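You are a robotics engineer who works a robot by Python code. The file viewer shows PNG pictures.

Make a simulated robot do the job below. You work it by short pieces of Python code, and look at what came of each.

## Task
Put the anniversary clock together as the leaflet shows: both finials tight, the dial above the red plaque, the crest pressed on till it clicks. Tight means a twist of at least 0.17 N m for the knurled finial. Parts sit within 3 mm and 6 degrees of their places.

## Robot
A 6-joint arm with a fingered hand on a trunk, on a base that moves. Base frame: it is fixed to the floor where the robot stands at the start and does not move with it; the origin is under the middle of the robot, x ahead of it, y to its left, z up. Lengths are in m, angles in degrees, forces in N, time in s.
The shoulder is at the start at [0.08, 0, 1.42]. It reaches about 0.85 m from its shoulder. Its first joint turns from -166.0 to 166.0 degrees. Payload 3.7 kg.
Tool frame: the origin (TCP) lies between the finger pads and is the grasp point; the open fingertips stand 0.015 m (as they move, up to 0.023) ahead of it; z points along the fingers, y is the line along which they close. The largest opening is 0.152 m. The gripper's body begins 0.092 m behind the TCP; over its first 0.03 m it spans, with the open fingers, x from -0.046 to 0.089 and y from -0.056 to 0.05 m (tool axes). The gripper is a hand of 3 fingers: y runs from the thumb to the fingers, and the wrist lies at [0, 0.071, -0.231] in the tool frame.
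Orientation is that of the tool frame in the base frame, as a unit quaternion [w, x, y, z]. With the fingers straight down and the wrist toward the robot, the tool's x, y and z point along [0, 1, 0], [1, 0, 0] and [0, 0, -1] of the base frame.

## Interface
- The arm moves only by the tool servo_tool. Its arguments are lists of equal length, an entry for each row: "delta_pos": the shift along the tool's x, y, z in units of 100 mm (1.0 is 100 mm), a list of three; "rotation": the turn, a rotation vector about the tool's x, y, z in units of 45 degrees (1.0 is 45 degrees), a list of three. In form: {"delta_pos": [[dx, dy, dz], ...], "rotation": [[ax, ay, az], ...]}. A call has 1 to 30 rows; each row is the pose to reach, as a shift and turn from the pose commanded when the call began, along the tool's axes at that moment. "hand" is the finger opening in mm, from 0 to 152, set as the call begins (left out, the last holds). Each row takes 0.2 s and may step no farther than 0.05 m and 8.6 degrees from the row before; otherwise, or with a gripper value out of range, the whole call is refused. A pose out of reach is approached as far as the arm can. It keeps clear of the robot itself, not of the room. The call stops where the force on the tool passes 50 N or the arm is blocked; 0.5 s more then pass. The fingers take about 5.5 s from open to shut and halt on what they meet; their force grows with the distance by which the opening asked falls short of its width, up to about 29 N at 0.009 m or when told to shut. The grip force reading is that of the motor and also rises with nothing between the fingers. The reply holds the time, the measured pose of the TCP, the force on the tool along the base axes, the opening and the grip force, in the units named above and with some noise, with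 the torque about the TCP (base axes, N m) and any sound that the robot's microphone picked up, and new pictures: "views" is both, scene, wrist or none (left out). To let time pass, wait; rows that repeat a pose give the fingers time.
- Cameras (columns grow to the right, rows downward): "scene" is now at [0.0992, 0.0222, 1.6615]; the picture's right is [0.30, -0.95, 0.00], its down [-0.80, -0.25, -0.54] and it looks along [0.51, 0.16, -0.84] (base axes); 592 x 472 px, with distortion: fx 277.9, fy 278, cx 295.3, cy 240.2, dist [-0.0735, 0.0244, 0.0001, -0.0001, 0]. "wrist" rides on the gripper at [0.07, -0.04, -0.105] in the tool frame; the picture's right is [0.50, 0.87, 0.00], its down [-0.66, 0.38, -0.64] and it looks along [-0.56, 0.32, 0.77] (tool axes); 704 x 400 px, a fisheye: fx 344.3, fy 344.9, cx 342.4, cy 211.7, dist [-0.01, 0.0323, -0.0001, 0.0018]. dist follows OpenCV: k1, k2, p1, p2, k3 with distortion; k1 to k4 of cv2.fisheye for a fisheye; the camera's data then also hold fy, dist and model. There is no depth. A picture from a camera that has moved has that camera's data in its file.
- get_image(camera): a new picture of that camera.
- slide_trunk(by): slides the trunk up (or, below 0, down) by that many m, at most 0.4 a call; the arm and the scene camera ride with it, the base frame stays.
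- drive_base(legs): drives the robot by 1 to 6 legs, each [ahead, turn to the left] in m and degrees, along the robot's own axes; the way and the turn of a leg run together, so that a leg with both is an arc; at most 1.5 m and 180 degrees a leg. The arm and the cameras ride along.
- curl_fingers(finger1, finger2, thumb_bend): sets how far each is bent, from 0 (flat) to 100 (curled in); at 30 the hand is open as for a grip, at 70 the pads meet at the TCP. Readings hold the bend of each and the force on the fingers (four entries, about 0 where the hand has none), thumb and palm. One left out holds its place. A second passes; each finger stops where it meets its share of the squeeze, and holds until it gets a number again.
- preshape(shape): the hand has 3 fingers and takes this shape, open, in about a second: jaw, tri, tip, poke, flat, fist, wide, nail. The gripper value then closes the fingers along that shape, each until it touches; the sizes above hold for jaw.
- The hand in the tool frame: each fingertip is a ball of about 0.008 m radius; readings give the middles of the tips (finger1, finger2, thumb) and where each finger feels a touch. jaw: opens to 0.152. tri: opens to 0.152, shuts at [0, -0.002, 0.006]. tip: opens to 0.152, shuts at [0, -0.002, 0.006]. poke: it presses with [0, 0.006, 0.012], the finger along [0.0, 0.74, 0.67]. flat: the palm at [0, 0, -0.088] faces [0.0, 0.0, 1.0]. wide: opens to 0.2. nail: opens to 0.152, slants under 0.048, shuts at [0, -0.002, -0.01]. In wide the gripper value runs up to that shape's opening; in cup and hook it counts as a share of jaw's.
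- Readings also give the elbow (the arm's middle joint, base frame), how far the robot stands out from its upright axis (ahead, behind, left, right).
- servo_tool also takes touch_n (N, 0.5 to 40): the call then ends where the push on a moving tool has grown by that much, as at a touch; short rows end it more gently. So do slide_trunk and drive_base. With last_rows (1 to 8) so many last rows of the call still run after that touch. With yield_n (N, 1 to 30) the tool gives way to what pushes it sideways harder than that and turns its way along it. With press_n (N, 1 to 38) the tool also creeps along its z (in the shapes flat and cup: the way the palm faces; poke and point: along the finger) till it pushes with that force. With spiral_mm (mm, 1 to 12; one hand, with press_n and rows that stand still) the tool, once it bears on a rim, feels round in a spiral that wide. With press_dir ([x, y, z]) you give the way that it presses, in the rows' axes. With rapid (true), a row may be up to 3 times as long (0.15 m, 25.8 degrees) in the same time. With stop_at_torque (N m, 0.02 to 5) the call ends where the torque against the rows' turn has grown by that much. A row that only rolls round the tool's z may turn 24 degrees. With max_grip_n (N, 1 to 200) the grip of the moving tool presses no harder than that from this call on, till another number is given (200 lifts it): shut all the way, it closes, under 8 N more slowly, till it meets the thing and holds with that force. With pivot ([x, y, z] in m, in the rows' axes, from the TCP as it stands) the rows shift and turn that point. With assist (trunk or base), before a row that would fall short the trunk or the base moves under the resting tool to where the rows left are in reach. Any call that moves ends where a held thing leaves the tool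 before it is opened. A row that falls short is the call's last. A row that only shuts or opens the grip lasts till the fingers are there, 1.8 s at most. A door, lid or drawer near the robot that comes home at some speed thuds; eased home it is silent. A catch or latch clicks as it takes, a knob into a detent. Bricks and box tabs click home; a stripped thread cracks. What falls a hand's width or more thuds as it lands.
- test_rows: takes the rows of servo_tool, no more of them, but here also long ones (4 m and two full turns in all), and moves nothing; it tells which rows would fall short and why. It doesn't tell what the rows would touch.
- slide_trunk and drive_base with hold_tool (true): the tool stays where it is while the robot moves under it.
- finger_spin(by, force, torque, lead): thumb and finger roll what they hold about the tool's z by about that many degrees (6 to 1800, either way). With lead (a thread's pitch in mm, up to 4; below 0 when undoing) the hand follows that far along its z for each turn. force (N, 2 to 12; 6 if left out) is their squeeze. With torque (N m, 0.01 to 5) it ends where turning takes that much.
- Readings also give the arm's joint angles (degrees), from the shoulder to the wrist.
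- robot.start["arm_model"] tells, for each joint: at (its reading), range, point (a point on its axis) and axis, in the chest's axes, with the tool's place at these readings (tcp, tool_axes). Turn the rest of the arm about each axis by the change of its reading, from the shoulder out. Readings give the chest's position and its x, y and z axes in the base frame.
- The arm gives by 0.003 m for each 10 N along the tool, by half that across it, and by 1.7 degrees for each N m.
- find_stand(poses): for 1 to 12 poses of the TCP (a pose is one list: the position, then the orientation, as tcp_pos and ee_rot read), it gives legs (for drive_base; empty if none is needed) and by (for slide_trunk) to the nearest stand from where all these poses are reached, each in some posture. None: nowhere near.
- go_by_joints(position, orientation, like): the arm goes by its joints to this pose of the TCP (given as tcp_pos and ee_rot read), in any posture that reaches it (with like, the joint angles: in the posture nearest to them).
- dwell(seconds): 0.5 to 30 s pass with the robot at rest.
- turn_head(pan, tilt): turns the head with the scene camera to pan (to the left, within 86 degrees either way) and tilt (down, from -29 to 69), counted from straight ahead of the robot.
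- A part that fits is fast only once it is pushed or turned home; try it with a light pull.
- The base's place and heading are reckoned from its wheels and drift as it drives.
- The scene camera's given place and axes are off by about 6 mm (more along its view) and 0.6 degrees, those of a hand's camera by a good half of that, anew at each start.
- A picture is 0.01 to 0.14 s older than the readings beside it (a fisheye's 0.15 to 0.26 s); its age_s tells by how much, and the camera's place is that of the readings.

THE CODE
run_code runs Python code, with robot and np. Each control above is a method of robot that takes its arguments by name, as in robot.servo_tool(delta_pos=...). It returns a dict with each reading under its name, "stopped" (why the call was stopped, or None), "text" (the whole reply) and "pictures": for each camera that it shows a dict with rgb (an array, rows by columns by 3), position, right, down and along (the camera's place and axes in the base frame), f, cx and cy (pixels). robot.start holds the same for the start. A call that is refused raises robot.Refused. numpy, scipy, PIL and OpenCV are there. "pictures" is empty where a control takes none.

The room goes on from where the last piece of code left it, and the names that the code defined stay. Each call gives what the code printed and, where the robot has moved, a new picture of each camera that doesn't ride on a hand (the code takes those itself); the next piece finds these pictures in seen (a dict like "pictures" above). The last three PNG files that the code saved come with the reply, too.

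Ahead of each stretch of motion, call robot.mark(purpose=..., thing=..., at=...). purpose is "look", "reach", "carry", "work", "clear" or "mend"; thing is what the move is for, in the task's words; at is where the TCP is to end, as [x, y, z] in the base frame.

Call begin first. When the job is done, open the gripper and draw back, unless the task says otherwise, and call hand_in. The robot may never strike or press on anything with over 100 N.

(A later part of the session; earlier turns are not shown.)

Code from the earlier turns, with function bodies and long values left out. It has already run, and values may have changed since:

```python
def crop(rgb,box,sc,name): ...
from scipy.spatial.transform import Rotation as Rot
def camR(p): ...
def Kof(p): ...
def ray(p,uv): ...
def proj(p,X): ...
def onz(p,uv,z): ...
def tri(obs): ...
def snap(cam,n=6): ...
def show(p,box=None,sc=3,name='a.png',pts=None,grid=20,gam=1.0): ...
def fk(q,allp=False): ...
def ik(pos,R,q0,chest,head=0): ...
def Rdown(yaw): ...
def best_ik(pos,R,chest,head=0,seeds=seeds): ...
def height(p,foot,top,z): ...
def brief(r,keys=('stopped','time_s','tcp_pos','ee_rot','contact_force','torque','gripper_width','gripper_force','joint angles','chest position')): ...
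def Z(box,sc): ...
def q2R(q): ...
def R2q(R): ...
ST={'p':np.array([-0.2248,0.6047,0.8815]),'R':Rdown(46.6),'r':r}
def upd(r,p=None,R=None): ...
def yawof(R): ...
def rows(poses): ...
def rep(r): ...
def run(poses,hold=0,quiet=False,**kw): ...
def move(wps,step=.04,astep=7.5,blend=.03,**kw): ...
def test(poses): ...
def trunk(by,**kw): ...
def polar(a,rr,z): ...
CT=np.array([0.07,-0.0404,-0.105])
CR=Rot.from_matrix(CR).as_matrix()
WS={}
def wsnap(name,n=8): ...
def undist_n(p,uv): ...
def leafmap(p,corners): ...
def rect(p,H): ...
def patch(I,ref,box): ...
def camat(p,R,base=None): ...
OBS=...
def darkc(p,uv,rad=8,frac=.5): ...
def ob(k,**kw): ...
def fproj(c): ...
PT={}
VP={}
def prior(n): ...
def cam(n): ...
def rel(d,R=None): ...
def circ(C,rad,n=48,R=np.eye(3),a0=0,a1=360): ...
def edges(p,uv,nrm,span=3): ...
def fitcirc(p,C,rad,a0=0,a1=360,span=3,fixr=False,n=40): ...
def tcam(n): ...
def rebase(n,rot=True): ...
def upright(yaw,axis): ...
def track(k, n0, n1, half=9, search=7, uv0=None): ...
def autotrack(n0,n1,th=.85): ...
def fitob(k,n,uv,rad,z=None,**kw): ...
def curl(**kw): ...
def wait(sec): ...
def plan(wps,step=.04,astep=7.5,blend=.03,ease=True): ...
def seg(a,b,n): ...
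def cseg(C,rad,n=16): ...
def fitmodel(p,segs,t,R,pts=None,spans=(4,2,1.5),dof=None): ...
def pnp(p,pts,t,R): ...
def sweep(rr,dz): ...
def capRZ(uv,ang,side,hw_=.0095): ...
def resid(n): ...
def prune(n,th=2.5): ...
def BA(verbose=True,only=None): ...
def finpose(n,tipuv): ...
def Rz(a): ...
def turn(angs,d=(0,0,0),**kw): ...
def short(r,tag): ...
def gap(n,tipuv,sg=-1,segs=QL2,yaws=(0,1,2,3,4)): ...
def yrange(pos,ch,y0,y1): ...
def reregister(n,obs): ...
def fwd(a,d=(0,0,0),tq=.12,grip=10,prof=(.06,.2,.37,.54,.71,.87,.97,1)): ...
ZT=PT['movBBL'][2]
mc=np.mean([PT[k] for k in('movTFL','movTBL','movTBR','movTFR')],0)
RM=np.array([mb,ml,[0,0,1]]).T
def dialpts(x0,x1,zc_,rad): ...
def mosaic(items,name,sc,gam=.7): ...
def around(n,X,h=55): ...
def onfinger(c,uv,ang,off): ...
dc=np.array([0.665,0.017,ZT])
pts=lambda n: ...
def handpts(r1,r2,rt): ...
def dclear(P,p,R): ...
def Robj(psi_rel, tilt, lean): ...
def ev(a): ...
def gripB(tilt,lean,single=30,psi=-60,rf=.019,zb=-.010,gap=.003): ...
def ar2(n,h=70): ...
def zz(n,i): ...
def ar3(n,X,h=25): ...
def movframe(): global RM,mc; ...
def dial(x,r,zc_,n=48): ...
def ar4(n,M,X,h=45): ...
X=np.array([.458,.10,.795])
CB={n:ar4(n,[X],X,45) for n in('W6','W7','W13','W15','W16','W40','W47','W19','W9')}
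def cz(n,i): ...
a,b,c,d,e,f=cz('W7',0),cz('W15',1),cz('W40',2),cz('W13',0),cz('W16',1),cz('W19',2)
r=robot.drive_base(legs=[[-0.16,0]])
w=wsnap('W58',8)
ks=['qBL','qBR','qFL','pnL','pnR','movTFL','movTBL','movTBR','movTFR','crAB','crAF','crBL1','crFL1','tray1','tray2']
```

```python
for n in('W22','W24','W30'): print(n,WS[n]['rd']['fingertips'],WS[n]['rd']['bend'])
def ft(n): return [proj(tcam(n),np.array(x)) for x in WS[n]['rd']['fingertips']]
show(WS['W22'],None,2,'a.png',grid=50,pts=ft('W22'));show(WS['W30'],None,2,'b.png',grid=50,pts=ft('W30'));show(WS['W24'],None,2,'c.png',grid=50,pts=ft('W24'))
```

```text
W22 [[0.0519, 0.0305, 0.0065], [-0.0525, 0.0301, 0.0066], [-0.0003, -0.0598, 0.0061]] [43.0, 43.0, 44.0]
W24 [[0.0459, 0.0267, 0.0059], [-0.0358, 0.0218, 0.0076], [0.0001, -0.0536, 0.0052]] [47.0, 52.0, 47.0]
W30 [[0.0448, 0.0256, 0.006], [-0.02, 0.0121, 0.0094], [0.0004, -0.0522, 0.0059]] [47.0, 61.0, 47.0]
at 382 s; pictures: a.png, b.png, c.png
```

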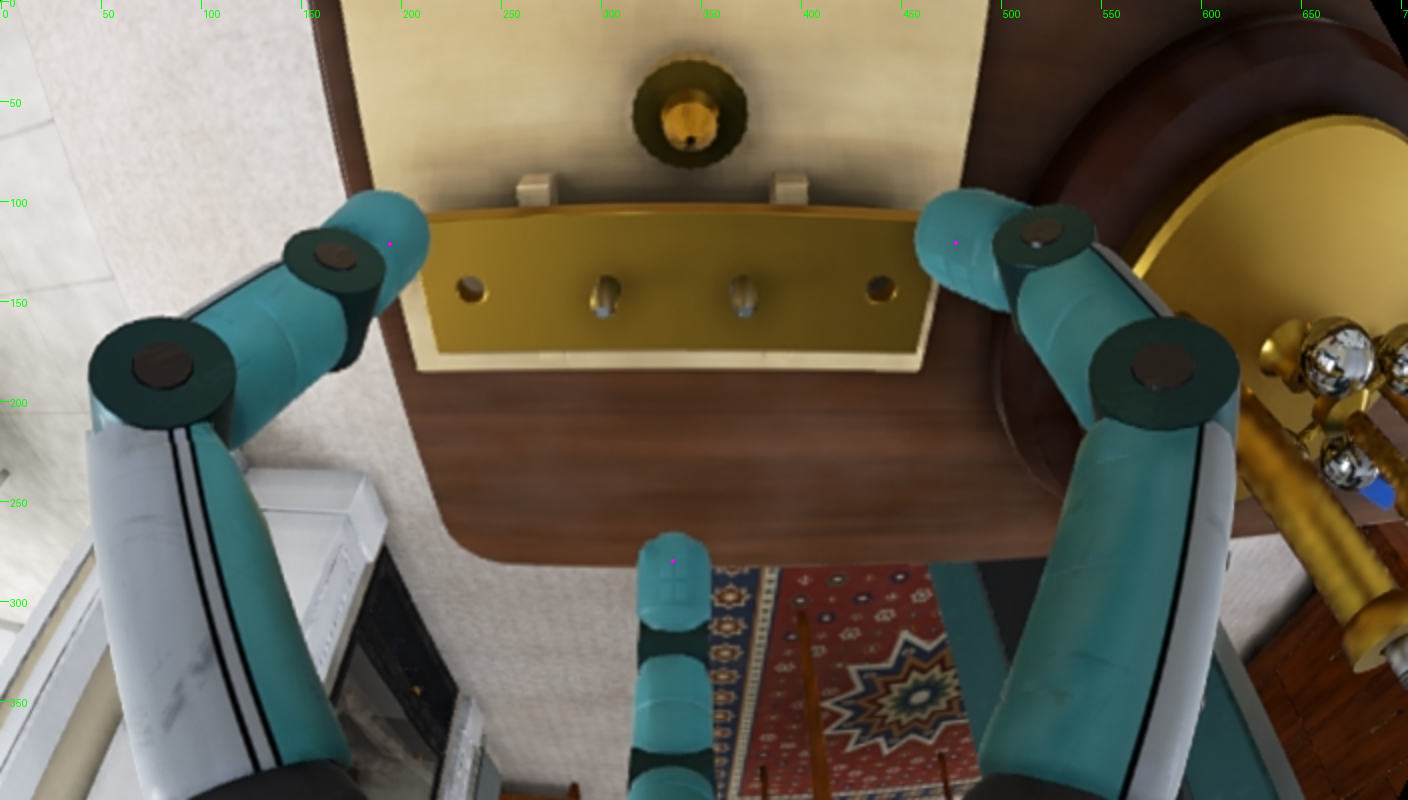

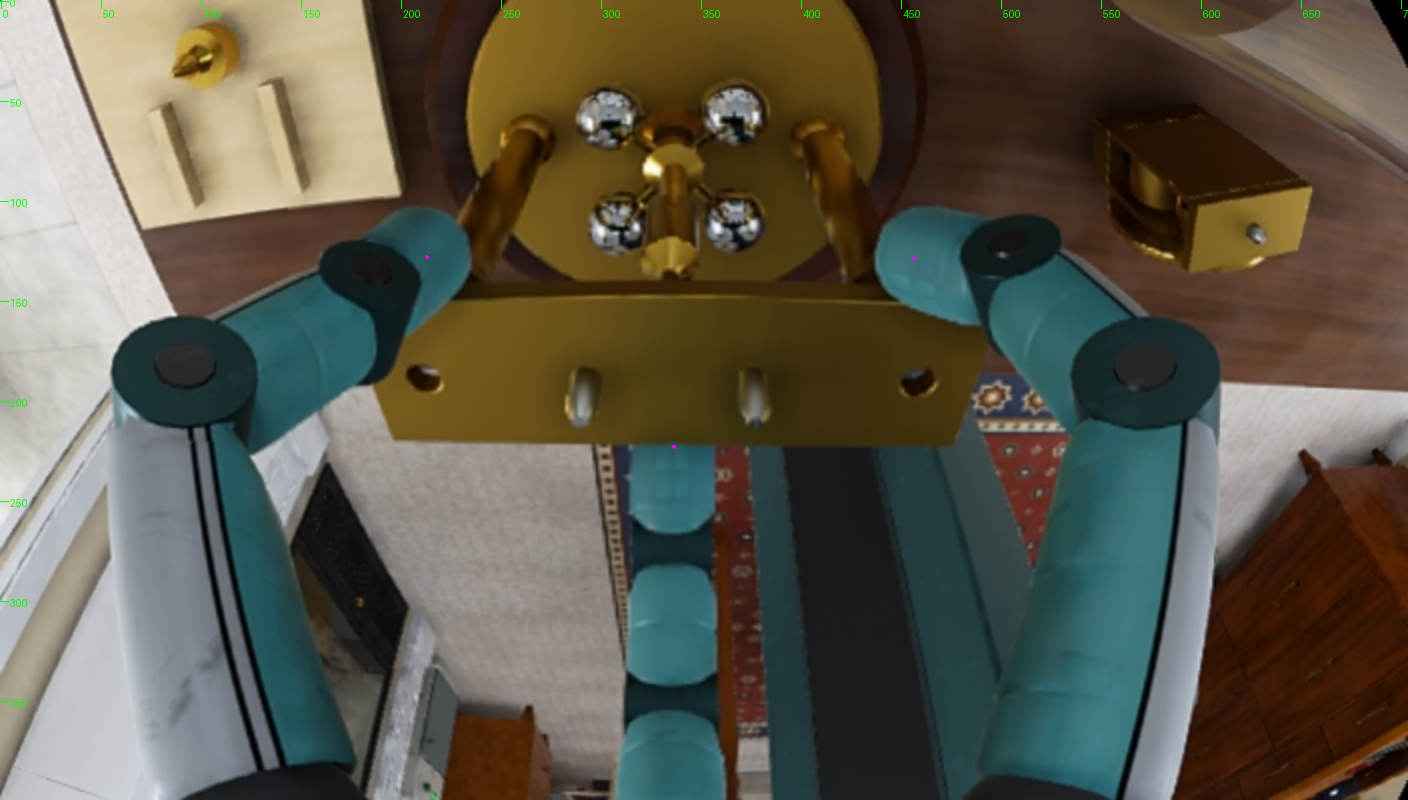

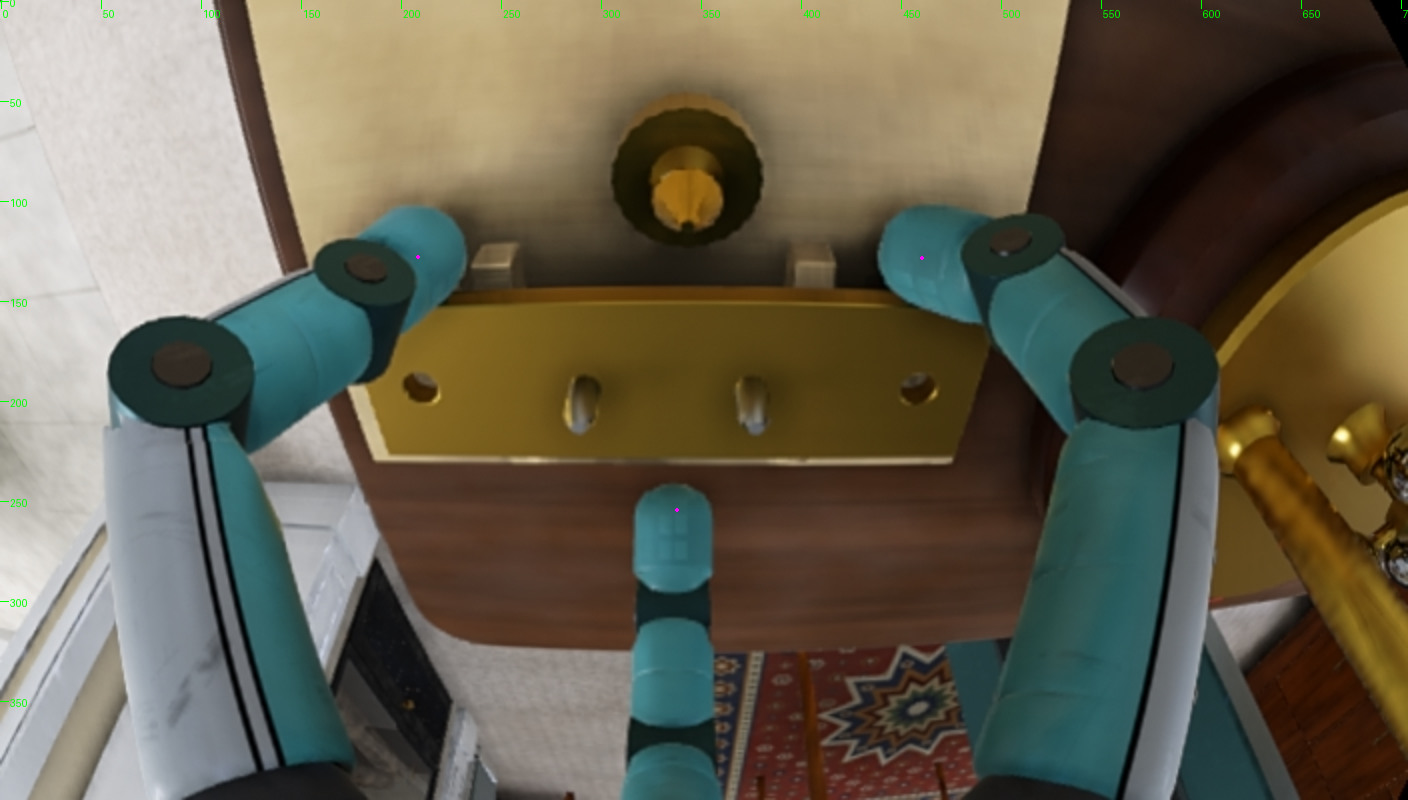

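```python
c=tcam('W30')
for off in(.009,.011): print([onfinger(c,uv,a,off)[0].round(4) for uv,a in[((572,182),30),((504,120),30),((93,182),-90),((186,135),-90)]])
CH=np.array(ST['r']['chest position'])
def gripB(tilt,lean,rf=.020,zb=-.015,gap=.004,face=.021):
    Ro=Robj(-60,tilt,lean);ax=(Ro@ev(30))[0]
    rs=(.0138+face+.019)/ax-rf/2
    to=np.array([.0138+.0095,0.001,zb])-Ro@(ev(30)*rs+[0,0,.006])
    return Ro,to,handpts(rs+gap,rf+.012,rf+.012),rs
for tilt,lean in((10,15),(12,15),(13,13),(10,18)):
    Ro,to,P,rs=gripB(tilt,lean)
    print(tilt,lean,rs,dclear(P,mc+RM@to,RM@Ro),[(to+Ro@(ev(a)*r_+[0,0,.006])).round(4) for a,r_ in((30,rs),(150,.02),(-90,.02))])
Ro,to,P,rs=gripB(12,14)
pre=mc+RM@(to+[-.02,0,.055])
ps=plan([(np.array([.475,.08,.96]),RM@Robj(-80,10,8)),(pre,RM@Ro)],step=.03,astep=7)
print(len(ps),[np.round(dclear(P,*x),3)[[0,2]].tolist() for x in ps])
test(ps+[(mc+RM@to,RM@Ro)])
```

```text
[array([ 0.0688, -0.0491]), array([ 0.0649, -0.0144]), array([ 0.069 , -0.0497]), array([ 0.0563, -0.0173])]
[array([ 0.0679, -0.051 ]), array([ 0.0642, -0.0175]), array([ 0.068 , -0.0515]), array([ 0.0557, -0.0201])]
10 15 0.04462995171945307 (np.float64(0.00757662582979594), np.int64(1), np.float64(0.014590997822199879)) [array([ 0.0233,  0.001 , -0.015 ]), array([-0.0305, -0.0182, -0.0197]), array([-0.0305,  0.0153, -0.0286])]
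12 15 0.04500192400373857 (np.float64(0.009354870561134012), np.int64(1), np.float64(0.018156632969664264)) [array([ 0.0233,  0.001 , -0.015 ]), array([-0.0305, -0.0187, -0.0216]), array([-0.0305,  0.0148, -0.0305])]
13 13 0.045215160999284465 (np.float64(0.009292703073817823), np.int64(1), np.float64(0.022966904579801904)) [array([ 0.0233,  0.001 , -0.015 ]), array([-0.0305, -0.0187, -0.0232]), array([-0.0305,  0.0151, -0.031 ])]
10 18 0.04462995171945307 (np.float64(0.009072214299177605), np.int64(1), np.float64(0.010390440899066787)) [array([ 0.0233,  0.001 , -0.015 ]), array([-0.0305, -0.0184, -0.0187]), array([-0.0305,  0.0145, -0.0294])]
14 [[0.1, 0.063], [0.092, 0.064], [0.085, 0.066], [0.079, 0.07], [0.073, 0.075], [0.068, 0.08], [0.064, 0.086], [0.059, 0.093], [0.051, 0.087], [0.041, 0.073], [0.032, 0.06], [0.028, 0.056], [0.026, 0.055], [0.026, 0.055]]
every row is in reach
fingertips at the last pose, as now bent (base frame): [[0.546, 0.04, 0.842], [0.51, 0.011, 0.839], [0.504, 0.055, 0.828]]
at 382 s; pictures: scene
```

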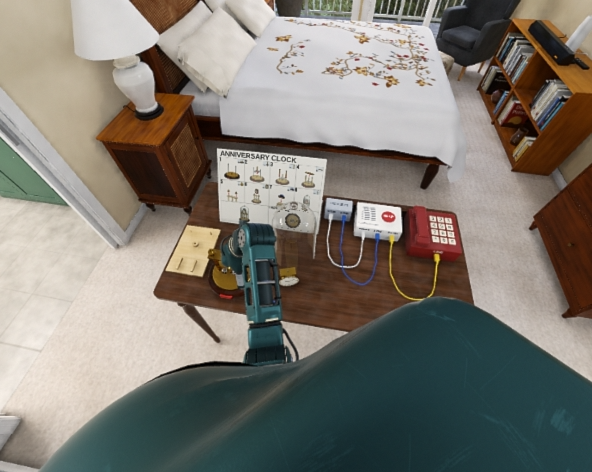

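```python
robot.mark(purpose='reach',thing='movement',at=(mc+RM@to).round(4).tolist())
r=run(ps,hand=44,max_grip_n=200)
r=curl(finger1=48)
w=wsnap('W59',8);w['loaded']=True
ks=['movTFL','movTBL','movTBR','movTFR','movBBL','movpin','crAB','crAF','crBL1','crFL1']
show(w,None,2,'a.png',grid=50,pts=[proj(cam('W59'),PT[k]) for k in ks])
print({k:proj(cam('W59'),PT[k]).round(1) for k in ks})
u,v=proj(cam('W59'),mc-[0,0,.03]);bx=[int(u-80),int(v-70),int(u+80),int(v+70)]
show(w,bx,7,'b.png',gam=.7)
```

```text
t=385.2 stop=None p=[0.4979, 0.0329, 0.8974] cmd=[0.5008 0.0322 0.8965] yaw=-50.5 z=[ 0.2373 -0.2015 -0.9503] F=[-0.4, -0.8, 0.3] T=[-0.02, -0.01, 0.0] w=0.045 g=0.1 ff=[0.0, 0.0, 0.1, 0.1, 0.0, 0.0] q=[49.0, 25.3, 0.0, 63.1, 18.1, -100.9, 48.1] chest=1.4756
   > joints allow a turn about the tool's z of: [120.0, -230.0]
t=386.1 stop=None p=[0.498, 0.033, 0.8975] cmd=[0.5008 0.0322 0.8965] yaw=-50.6 z=[ 0.2378 -0.2036 -0.9497] F=[0.2, -0.1, 0.1] T=[-0.01, -0.02, -0.01] w=0.055 g=0.0 ff=[0.0, 0.0, 0.0, 0.0, 0.0, 0.0] q=[49.0, 25.3, 0.0, 63.1, 18.1, -100.9, 48.1] chest=1.4757
   > mean force: [0.05, -0.04, -0.01]
[[0.0425, 0.0256, 0.0061], [-0.0259, 0.0148, 0.0055], [-0.0001, -0.03, 0.0061]] [48.0, 58.0, 58.0]
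W59 tcp by cam [0.4976 0.0312 0.8958] yaw -50.45 [ 0.2381 -0.2012 -0.9502]
{'movTFL': array([346. ,  58.7]), 'movTBL': array([402.9,  26.2]), 'movTBR': array([438.1, 116.2]), 'movTFR': array([392.4, 144.5]), 'movBBL': array([345.7,  -8.1]), 'movpin': array([402. ,  94.5]), 'crAB': array([182.1,  22.8]), 'crAF': array([157.6,  29.9]), 'crBL1': array([182.9, -28. ]), 'crFL1': array([151.4, -23.5])}
at 386 s; pictures: scene, a.png, b.png
```

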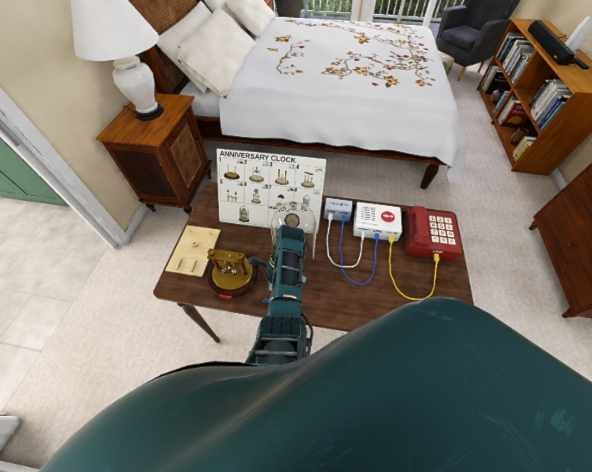

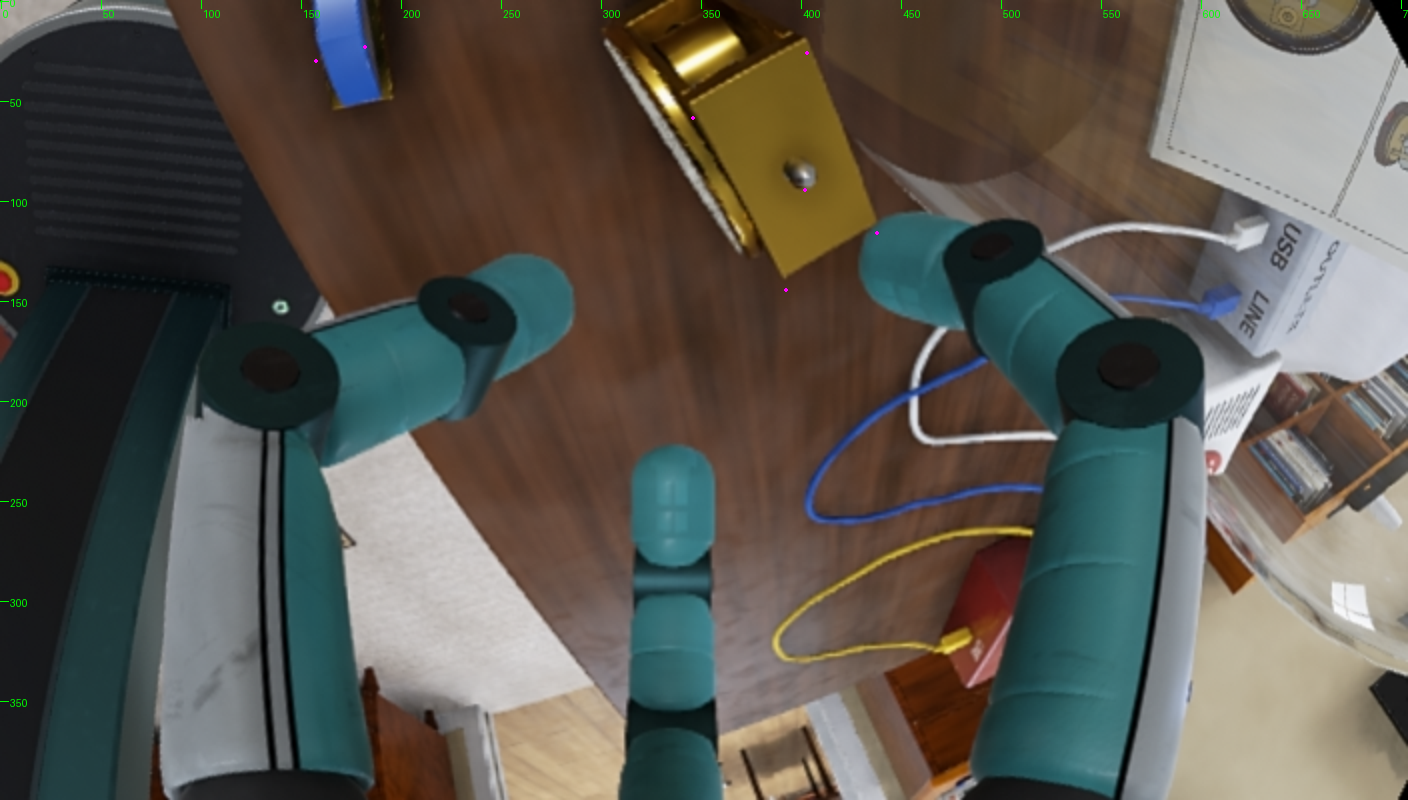

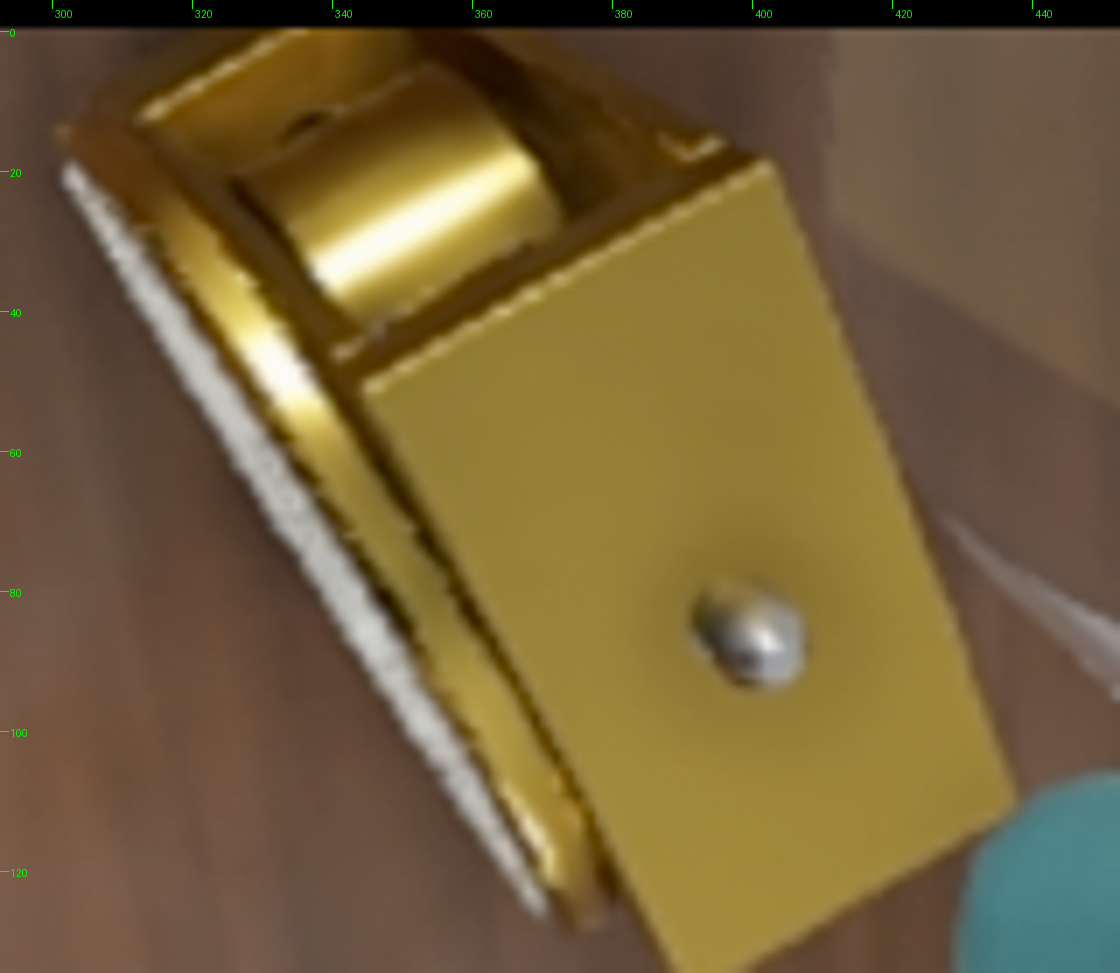

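```python
z=Z(bx,7)
o59=dict(movTFL=z(361,390),movTBL=z(770,158),movTBR=z(1021,806),movTFR=(392.0,138.0))
reregister('W59',o59)
# W58 was taken after the drive too: restore its own pose
q=WS['W58'];Rt=Rot.from_matrix(camR(q)@CR.T).as_matrix();dR=Rt@q['tR'].T;q['tR']=Rt;q['tp']=q['position']-Rt@CT;q['cmd_p']=np.array(q['rd']['tcp_pos']);q['rd']['ee_rot']=R2q(dR@q2R(q['rd']['ee_rot']))
movframe();dc=PT['dome'].copy()
ks=['crAB','crAF','crBL1','crFL1','crBR1']
M=mc+np.vstack([dial(-.020,.035,-.040),dial(-.0155,.035,-.040)])@RM.T
mosaic([(WS['W58'],(360,20,450,100),[proj(cam('W58'),PT[k]) for k in ks]),(WS['W59'],(140,0,220,80),[proj(cam('W59'),PT[k]) for k in ks])],'a.png',9)
show(WS['W59'],(290,0,450,150),7,'b.png',gam=.7,pts=[proj(cam('W59'),x) for x in list(M)+[PT[k] for k in o59]])
```

```text
shift mm,deg [0.45 3.52 0.08] res [ 0.5 -0.3 -0.4  0.1 -0.1 -0.4  0.   0.9  0.1]
[0.5428 0.0419 0.8599] 8.679695773364315
at 386 s; pictures: a.png, b.png
```

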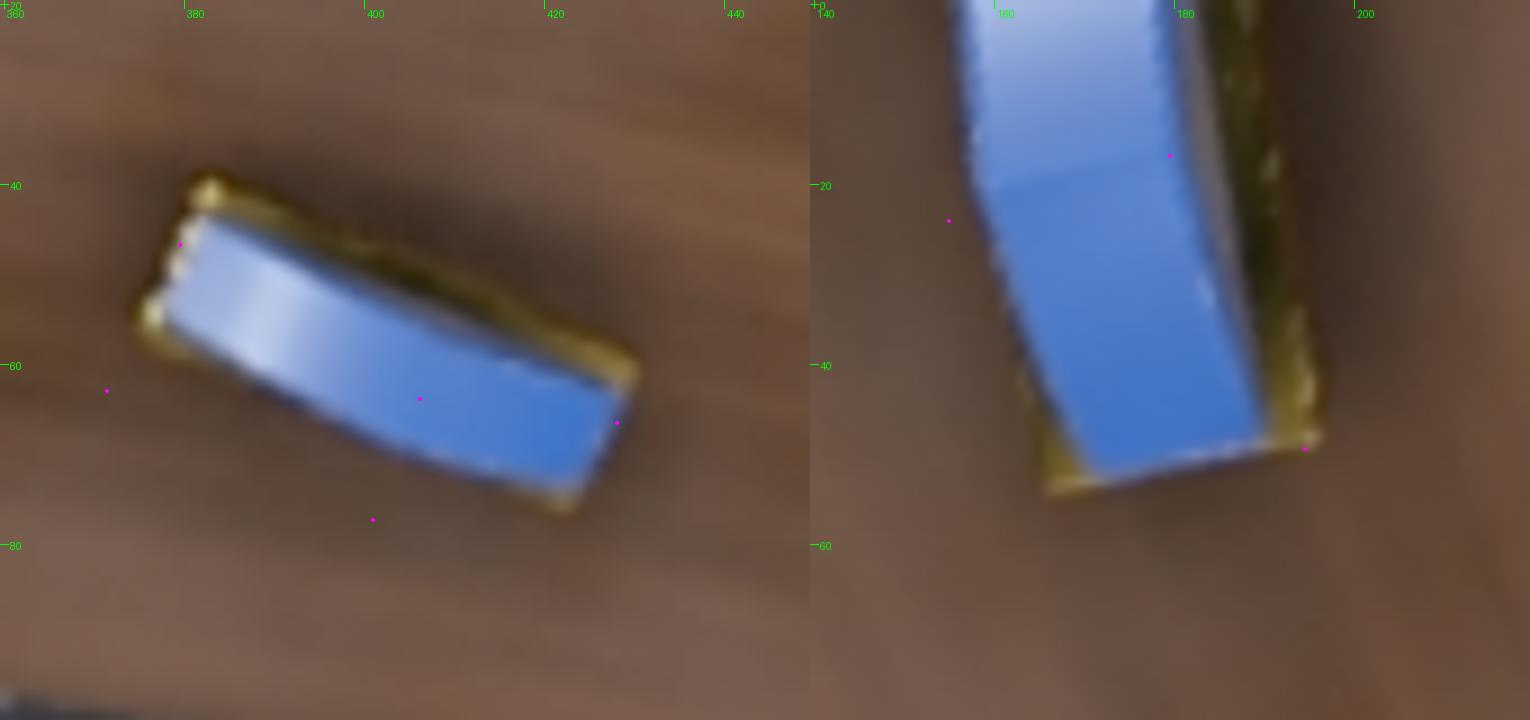

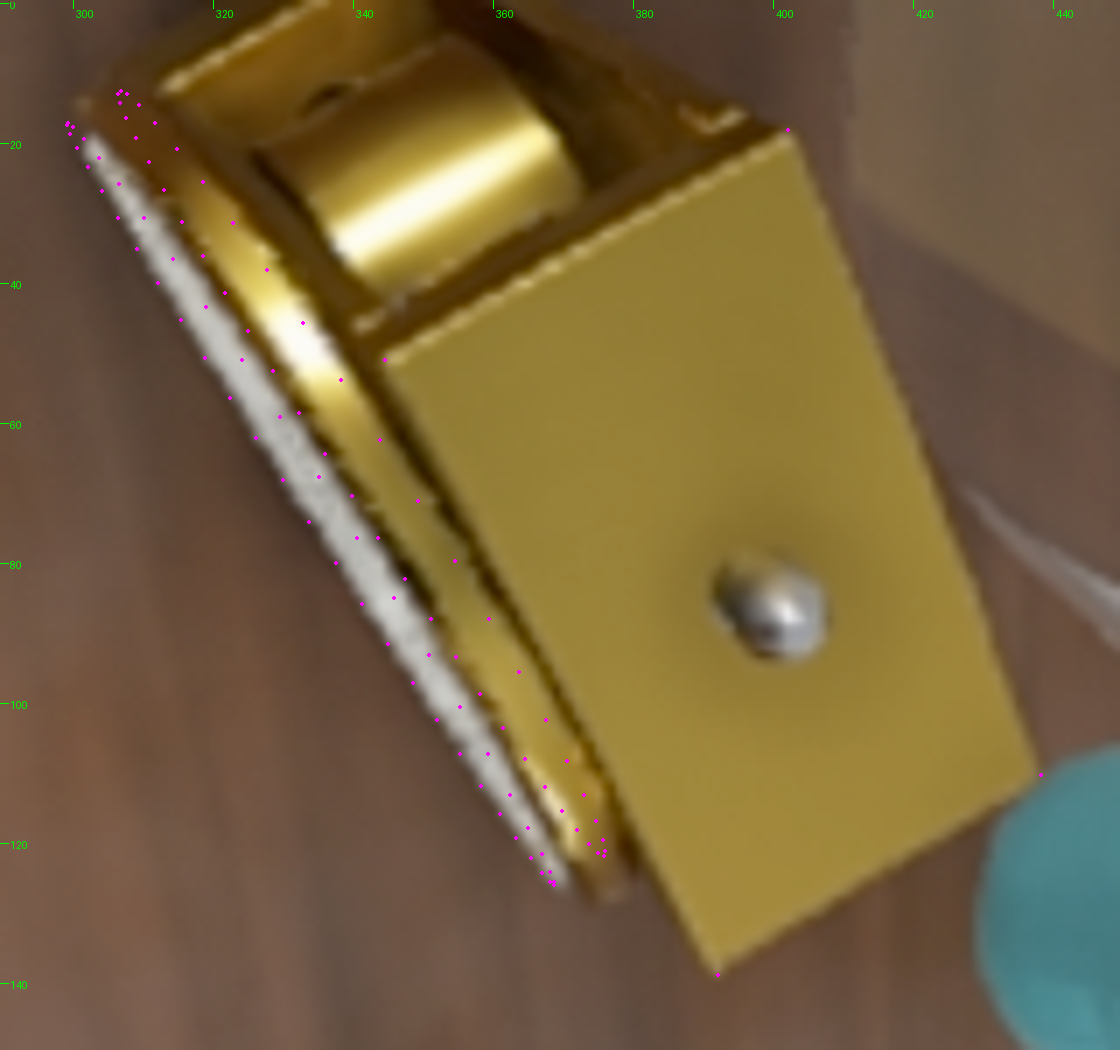

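```python
rebase('W59')
Ro,to,P,rs=gripB(12,14,rf=.0205,face=.0198,gap=.006);to=to+[0,.0005,0]
G=mc+RM@to;print(rs,G,dclear(P,G,RM@Ro))
r=move([(G+RM@[-.001,0,.031],RM@Ro),(G+RM@[0,0,.026],RM@Ro)],step=.012,blend=.004)
r=move([(G,RM@Ro)],step=.005,touch_n=3,hold=1)
w=wsnap('W60',8);w['loaded']=True
ks=['movTFL','movTBL','movTBR','movTFR','movBBL','movpin']
show(w,None,2,'a.png',grid=50,pts=[proj(cam('W60'),PT[k]) for k in ks])
u,v=proj(cam('W60'),mc-[0,0,.02]);bx=[int(u-110),int(v-130),int(u+120),int(v+120)]
show(w,bx,5,'b.png',gam=.7)
```

```text
0.04352511528990055 [0.5225 0.0395 0.8418] (np.float64(0.007785721340147652), np.int64(1), np.float64(0.018239072240649655))
t=388.0 stop=None p=[0.5234, 0.0404, 0.8701] cmd=[0.5225 0.0395 0.8678] yaw=-50.5 z=[ 0.2452 -0.2005 -0.9485] F=[-0.4, -0.5, -0.6] T=[-0.01, 0.0, 0.03] w=0.0552 g=0.1 ff=[0.1, 0.0, 0.0, 0.0, 0.0, 0.0] q=[47.8, 33.3, 0.0, 42.7, 18.1, -88.3, 45.3] chest=1.4757
   > joints allow a turn about the tool's z of: [110.0, -30.0]
t=390.3 stop=None p=[0.526, 0.0416, 0.8427] cmd=[0.5225 0.0395 0.8418] yaw=-50.5 z=[ 0.2446 -0.1987 -0.9491] F=[0.2, -0.3, 0.3] T=[0.01, -0.02, -0.03] w=0.0552 g=0.2 ff=[0.0, 0.0, 0.1, 0.1, 0.0, 0.1] q=[47.8, 43.2, 0.0, 15.4, 19.0, -71.9, 39.8] chest=1.4754
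   > joints allow a turn about the tool's z of: [110.0, 0.0]
W60 tcp by cam [0.5262 0.0415 0.8408] yaw -50.59 [ 0.2434 -0.2009 -0.9489]
at 390 s; pictures: scene, a.png, b.png
```

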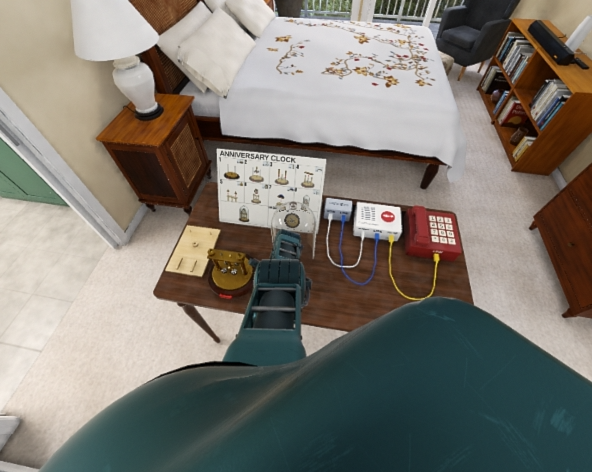

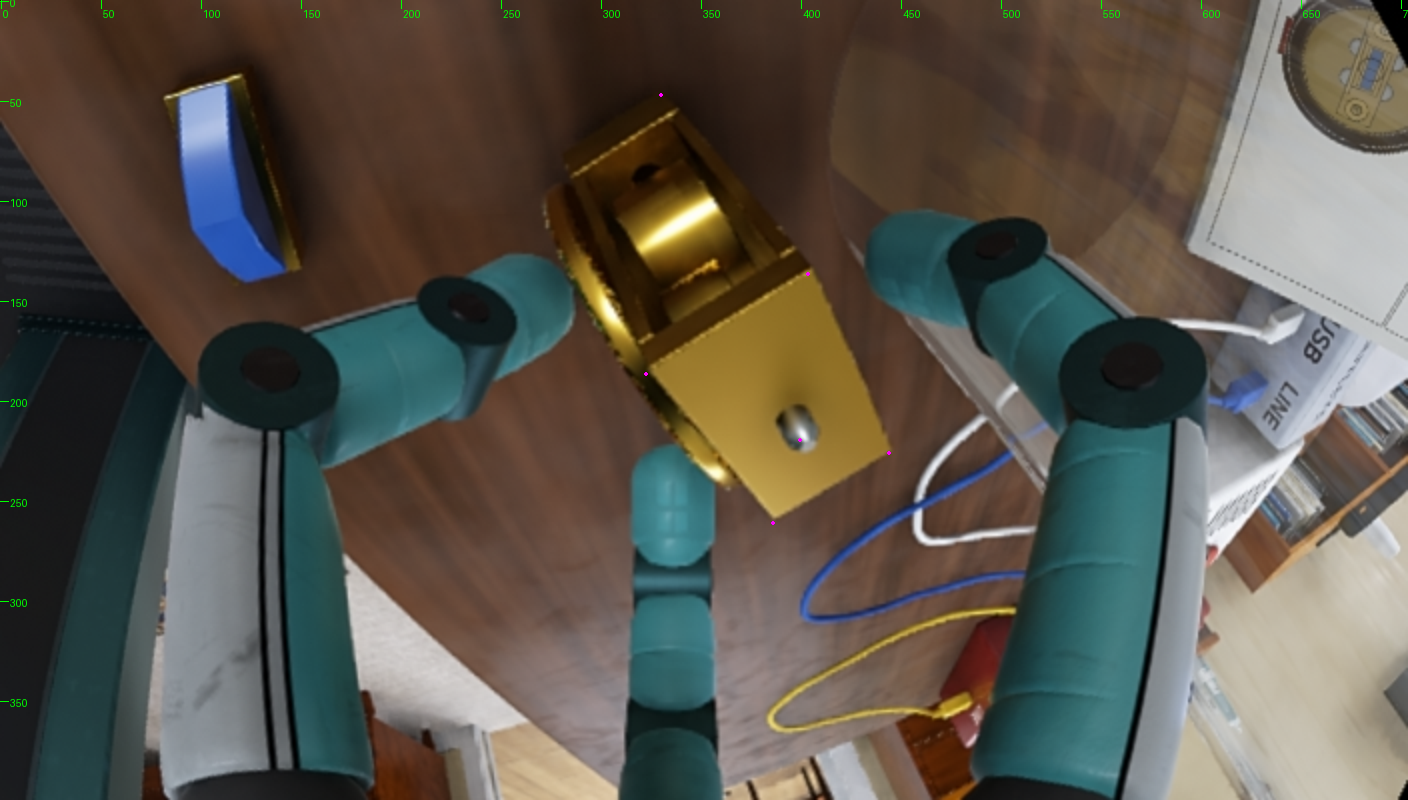

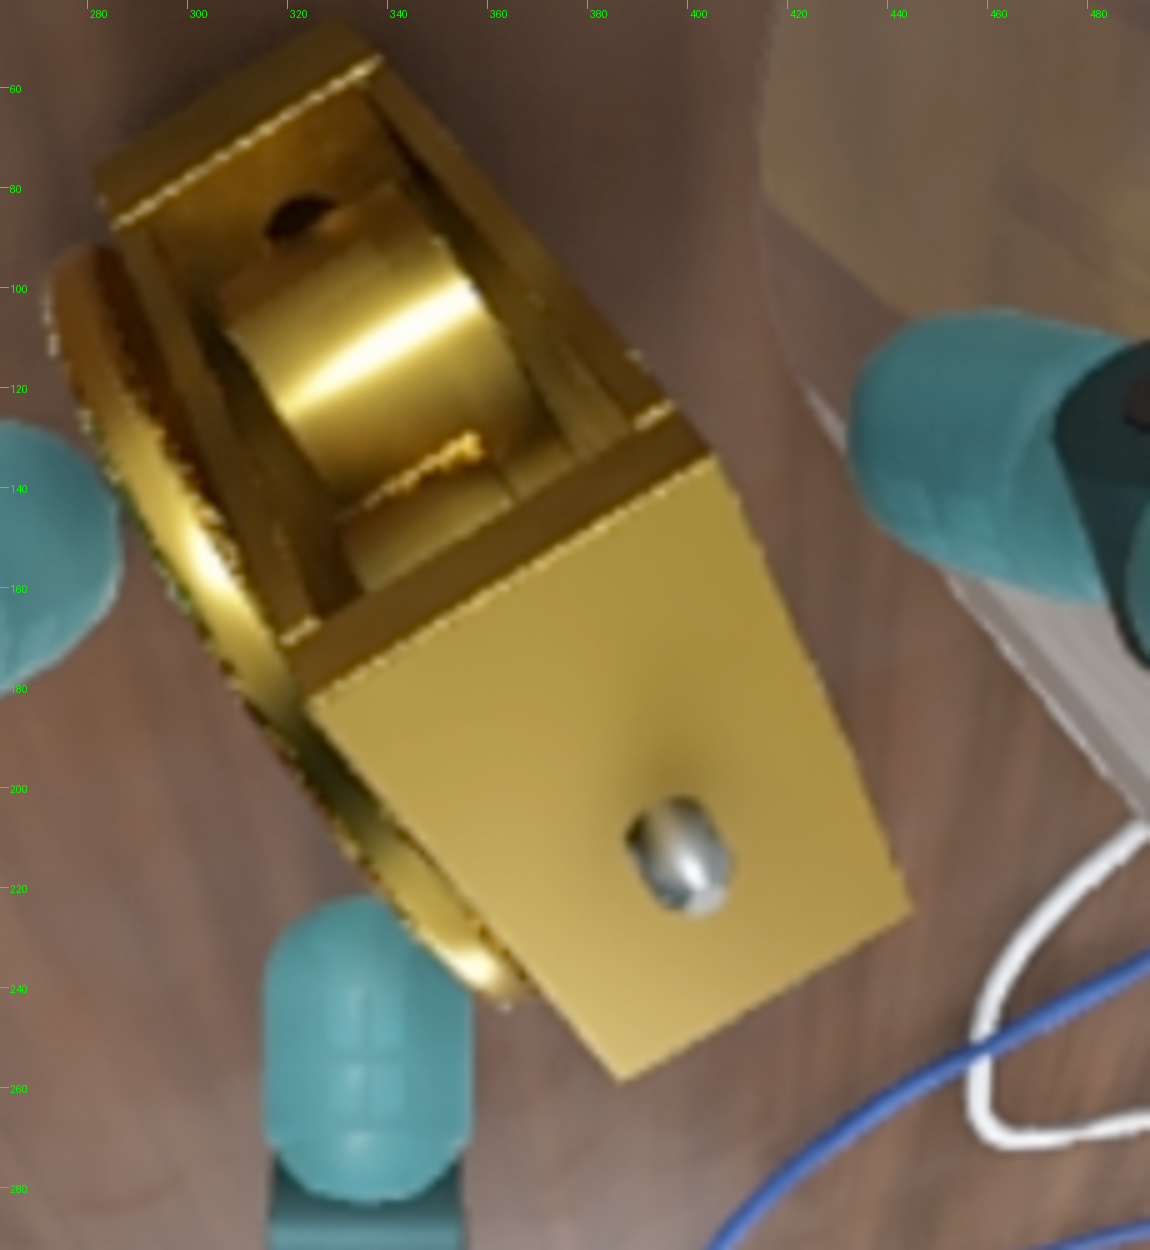

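```python
z=Z(bx,5)
ob('movTFL',W60=z(303,707));ob('movTBL',W60=z(714,452));ob('movTBR',W60=z(915,911));ob('movTFR',W60=z(620,1084));ob('movBBL',W60=z(343,17));ob('movBFL',W60=z(89,166))
BA(only=['W59','W60','movTFL','movTBL','movTBR','movTFR','movBBL']);movframe();resid('W60')
MH=np.array([.0139,.027,.0784])
MK=dict(movTFL=[-1,1,0],movTBL=[1,1,0],movTBR=[1,-1,0],movTFR=[-1,-1,0],movBBL=[1,1,-1],movBFL=[-1,1,-1])
p_,R_=VP['W60']
t0=R_.T@(mc-p_);R0_=R_.T@RM
print('BFL',proj(cam('W60'),mc+RM@(MH*MK['movBFL'])),OBS['movBFL']['W60'])
t60,R60=pnp(tcam('W60'),[(MH*MK[k],OBS[k]['W60']) for k in MK],t0,R0_)
print((t60-t0)*1e3,Rot.from_matrix(R0_.T@R60).as_rotvec(degrees=True))
print(ST['r']['fingertips'],ST['r']['bend'])
for x in ST['r']['fingertips']: print((R0_.T@(np.array(x)-t0)).round(4))
for r_ in(.028,.026,.024): print(r_,[(R0_.T@(ev(a)*r_+[0,0,.006]-t0)).round(4) for a in(150,-90)])
show(WS['W60'],(70,25,165,150),8,'a.png',gam=.6)
```

```text
HE [ 0.26  2.67  0.86 -0.28  0.19 -0.24] sd [0.36 0.25 0.43 0.06 0.06 0.06] rms 0.38
W59 [0.4978 0.0314 0.896 ] -cmd(mm) [-3.  -0.7 -0.6] [ 0.13  0.24  0.1  -0.01  0.01 -0.  ]
W60 [0.5258 0.041  0.8409] -cmd(mm) [ 3.3  1.4 -1. ] [-0.43 -0.48  0.09  0.06  0.01  0.03]
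movTFL [0.5252 0.0665 0.8599] maxres 1.0
movTBL [0.5525 0.071  0.8599] maxres 1.6
movBBL [0.5525 0.071  0.7823] maxres 0.7
movTBR [0.5607 0.0178 0.8599] maxres 1.3
movTFR [0.5334 0.0129 0.8599] maxres 0.9
[0.5429 0.042  0.8599] 8.683941588848967
movTFL [ 0.2 -0.1]; movTBL [-0.3  0.4]; movBBL [-0.1 -0.4]; movTBR [-0.3 -0.2]; movTFR [0.5 0.2]; 
BFL [280.4282  77.2598] (280.3, 75.7)
pnp res [-0.3 -0.4  0.4  0.4 -0.1  0.1 -0.  -0.2 -0.1 -1.   0.2  1.2]
[ 0.0635 -0.0467 -0.0253] [ 0.046  -0.0423 -0.0875]
[[0.0425, 0.0256, 0.0061], [-0.0259, 0.0148, 0.0055], [-0.0001, -0.03, 0.0061]] [48.0, 58.0, 58.0]
[ 0.0326  0.0016 -0.0144]
[-0.0308 -0.0255 -0.0212]
[-0.0305  0.0246 -0.0341]
0.028 [array([-0.0296, -0.0241, -0.0218]), array([-0.0295,  0.023 , -0.0334])]
0.026 [array([-0.0287, -0.0223, -0.022 ]), array([-0.0285,  0.0214, -0.0328])]
0.024 [array([-0.0277, -0.0206, -0.0222]), array([-0.0275,  0.0197, -0.0322])]
at 390 s; pictures: a.png
```

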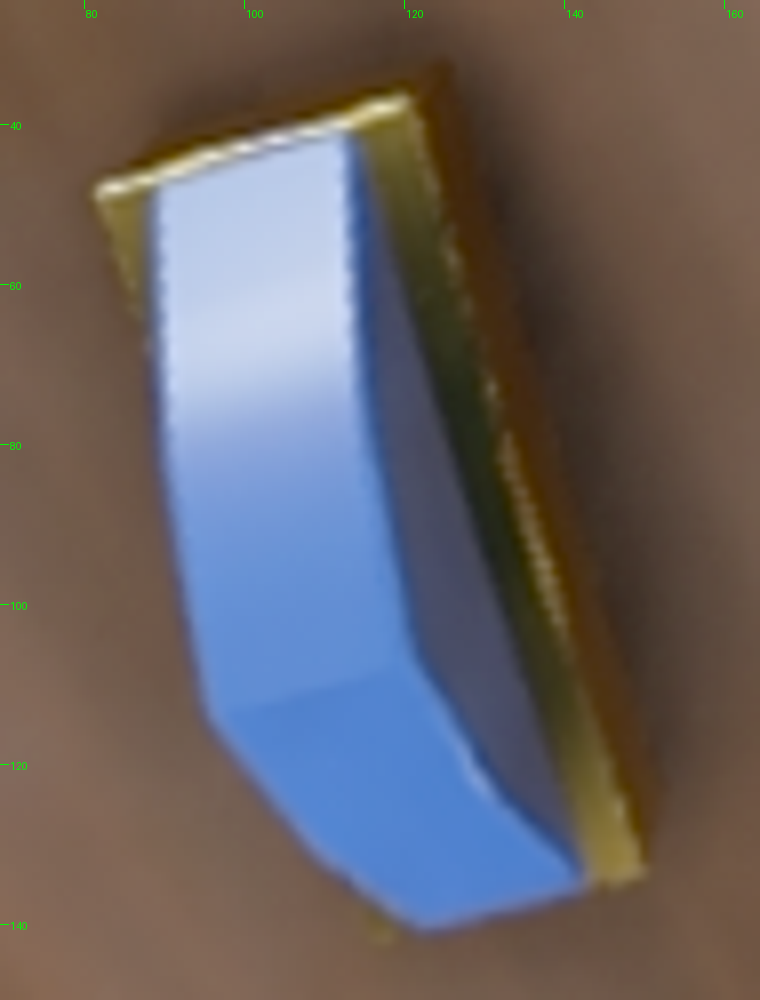

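```python
zc60=Z((70,25,165,150),8)
ob('crAB',W60=zc60(417,658));ob('crAF',W60=zc60(210,717));ob('crBL0',W60=zc60(449,57));ob('crBL1',W60=zc60(413,93));ob('crFL1',W60=zc60(90,190));ob('crBR1',W60=zc60(650,878));ob('crFR1',W60=zc60(376,947))
r=curl(finger1=52,finger2=60,thumb_bend=60)
r=curl(finger1=60)
w=wsnap('W61',8);w['loaded']=True
def mpts(n,t,R): return [proj(tcam(n),t+R@(MH*MK[k])) for k in MK]
show(w,bx,5,'b.png',gam=.7,pts=mpts('W61',t60,R60))
```

```text
t=391.4 stop=None p=[0.526, 0.0416, 0.8425] cmd=[0.5225 0.0395 0.8418] yaw=-50.5 z=[ 0.2446 -0.1987 -0.9491] F=[0.0, -0.4, 0.4] T=[-0.01, 0.0, 0.02] w=0.0469 g=0.0 ff=[0.1, 0.0, 0.1, 0.0, 0.1, 0.0] q=[47.8, 43.2, 0.0, 15.4, 19.0, -71.9, 39.8] chest=1.4754
   > mean force: [-0.07, 0.06, 0.0]
[[0.0374, 0.0218, 0.0065], [-0.0238, 0.0144, 0.0062], [-0.0001, -0.0269, 0.0056]] [52.0, 60.0, 59.0]
t=392.5 stop=None p=[0.5271, 0.0431, 0.843] cmd=[0.5225 0.0395 0.8418] yaw=-50.5 z=[ 0.2479 -0.2016 -0.9476] F=[0.1, 0.0, 3.1] T=[0.04, 0.0, -0.05] w=0.0361 g=10.6 ff=[10.9, 5.8, 0.0, 0.1, 4.5, 0.0] q=[47.7, 43.3, 0.0, 15.5, 19.1, -71.9, 39.8] chest=1.4758
   > mean force: [0.55, 0.49, 1.82]
   > touch: [[0.0215, 0.013, 0.0068], [-0.0191, 0.0167, 0.0091], [0.005, -0.0248, 0.0086]]
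[[0.0269, 0.0161, 0.008], [-0.0249, 0.0137, 0.0072], [-0.0004, -0.028, 0.0078]] [58.0, 59.0, 61.0]
W61 tcp by cam [0.5268 0.0417 0.8427] yaw -50.60 [ 0.2465 -0.2009 -0.9481]
at 393 s; pictures: scene, b.png
```

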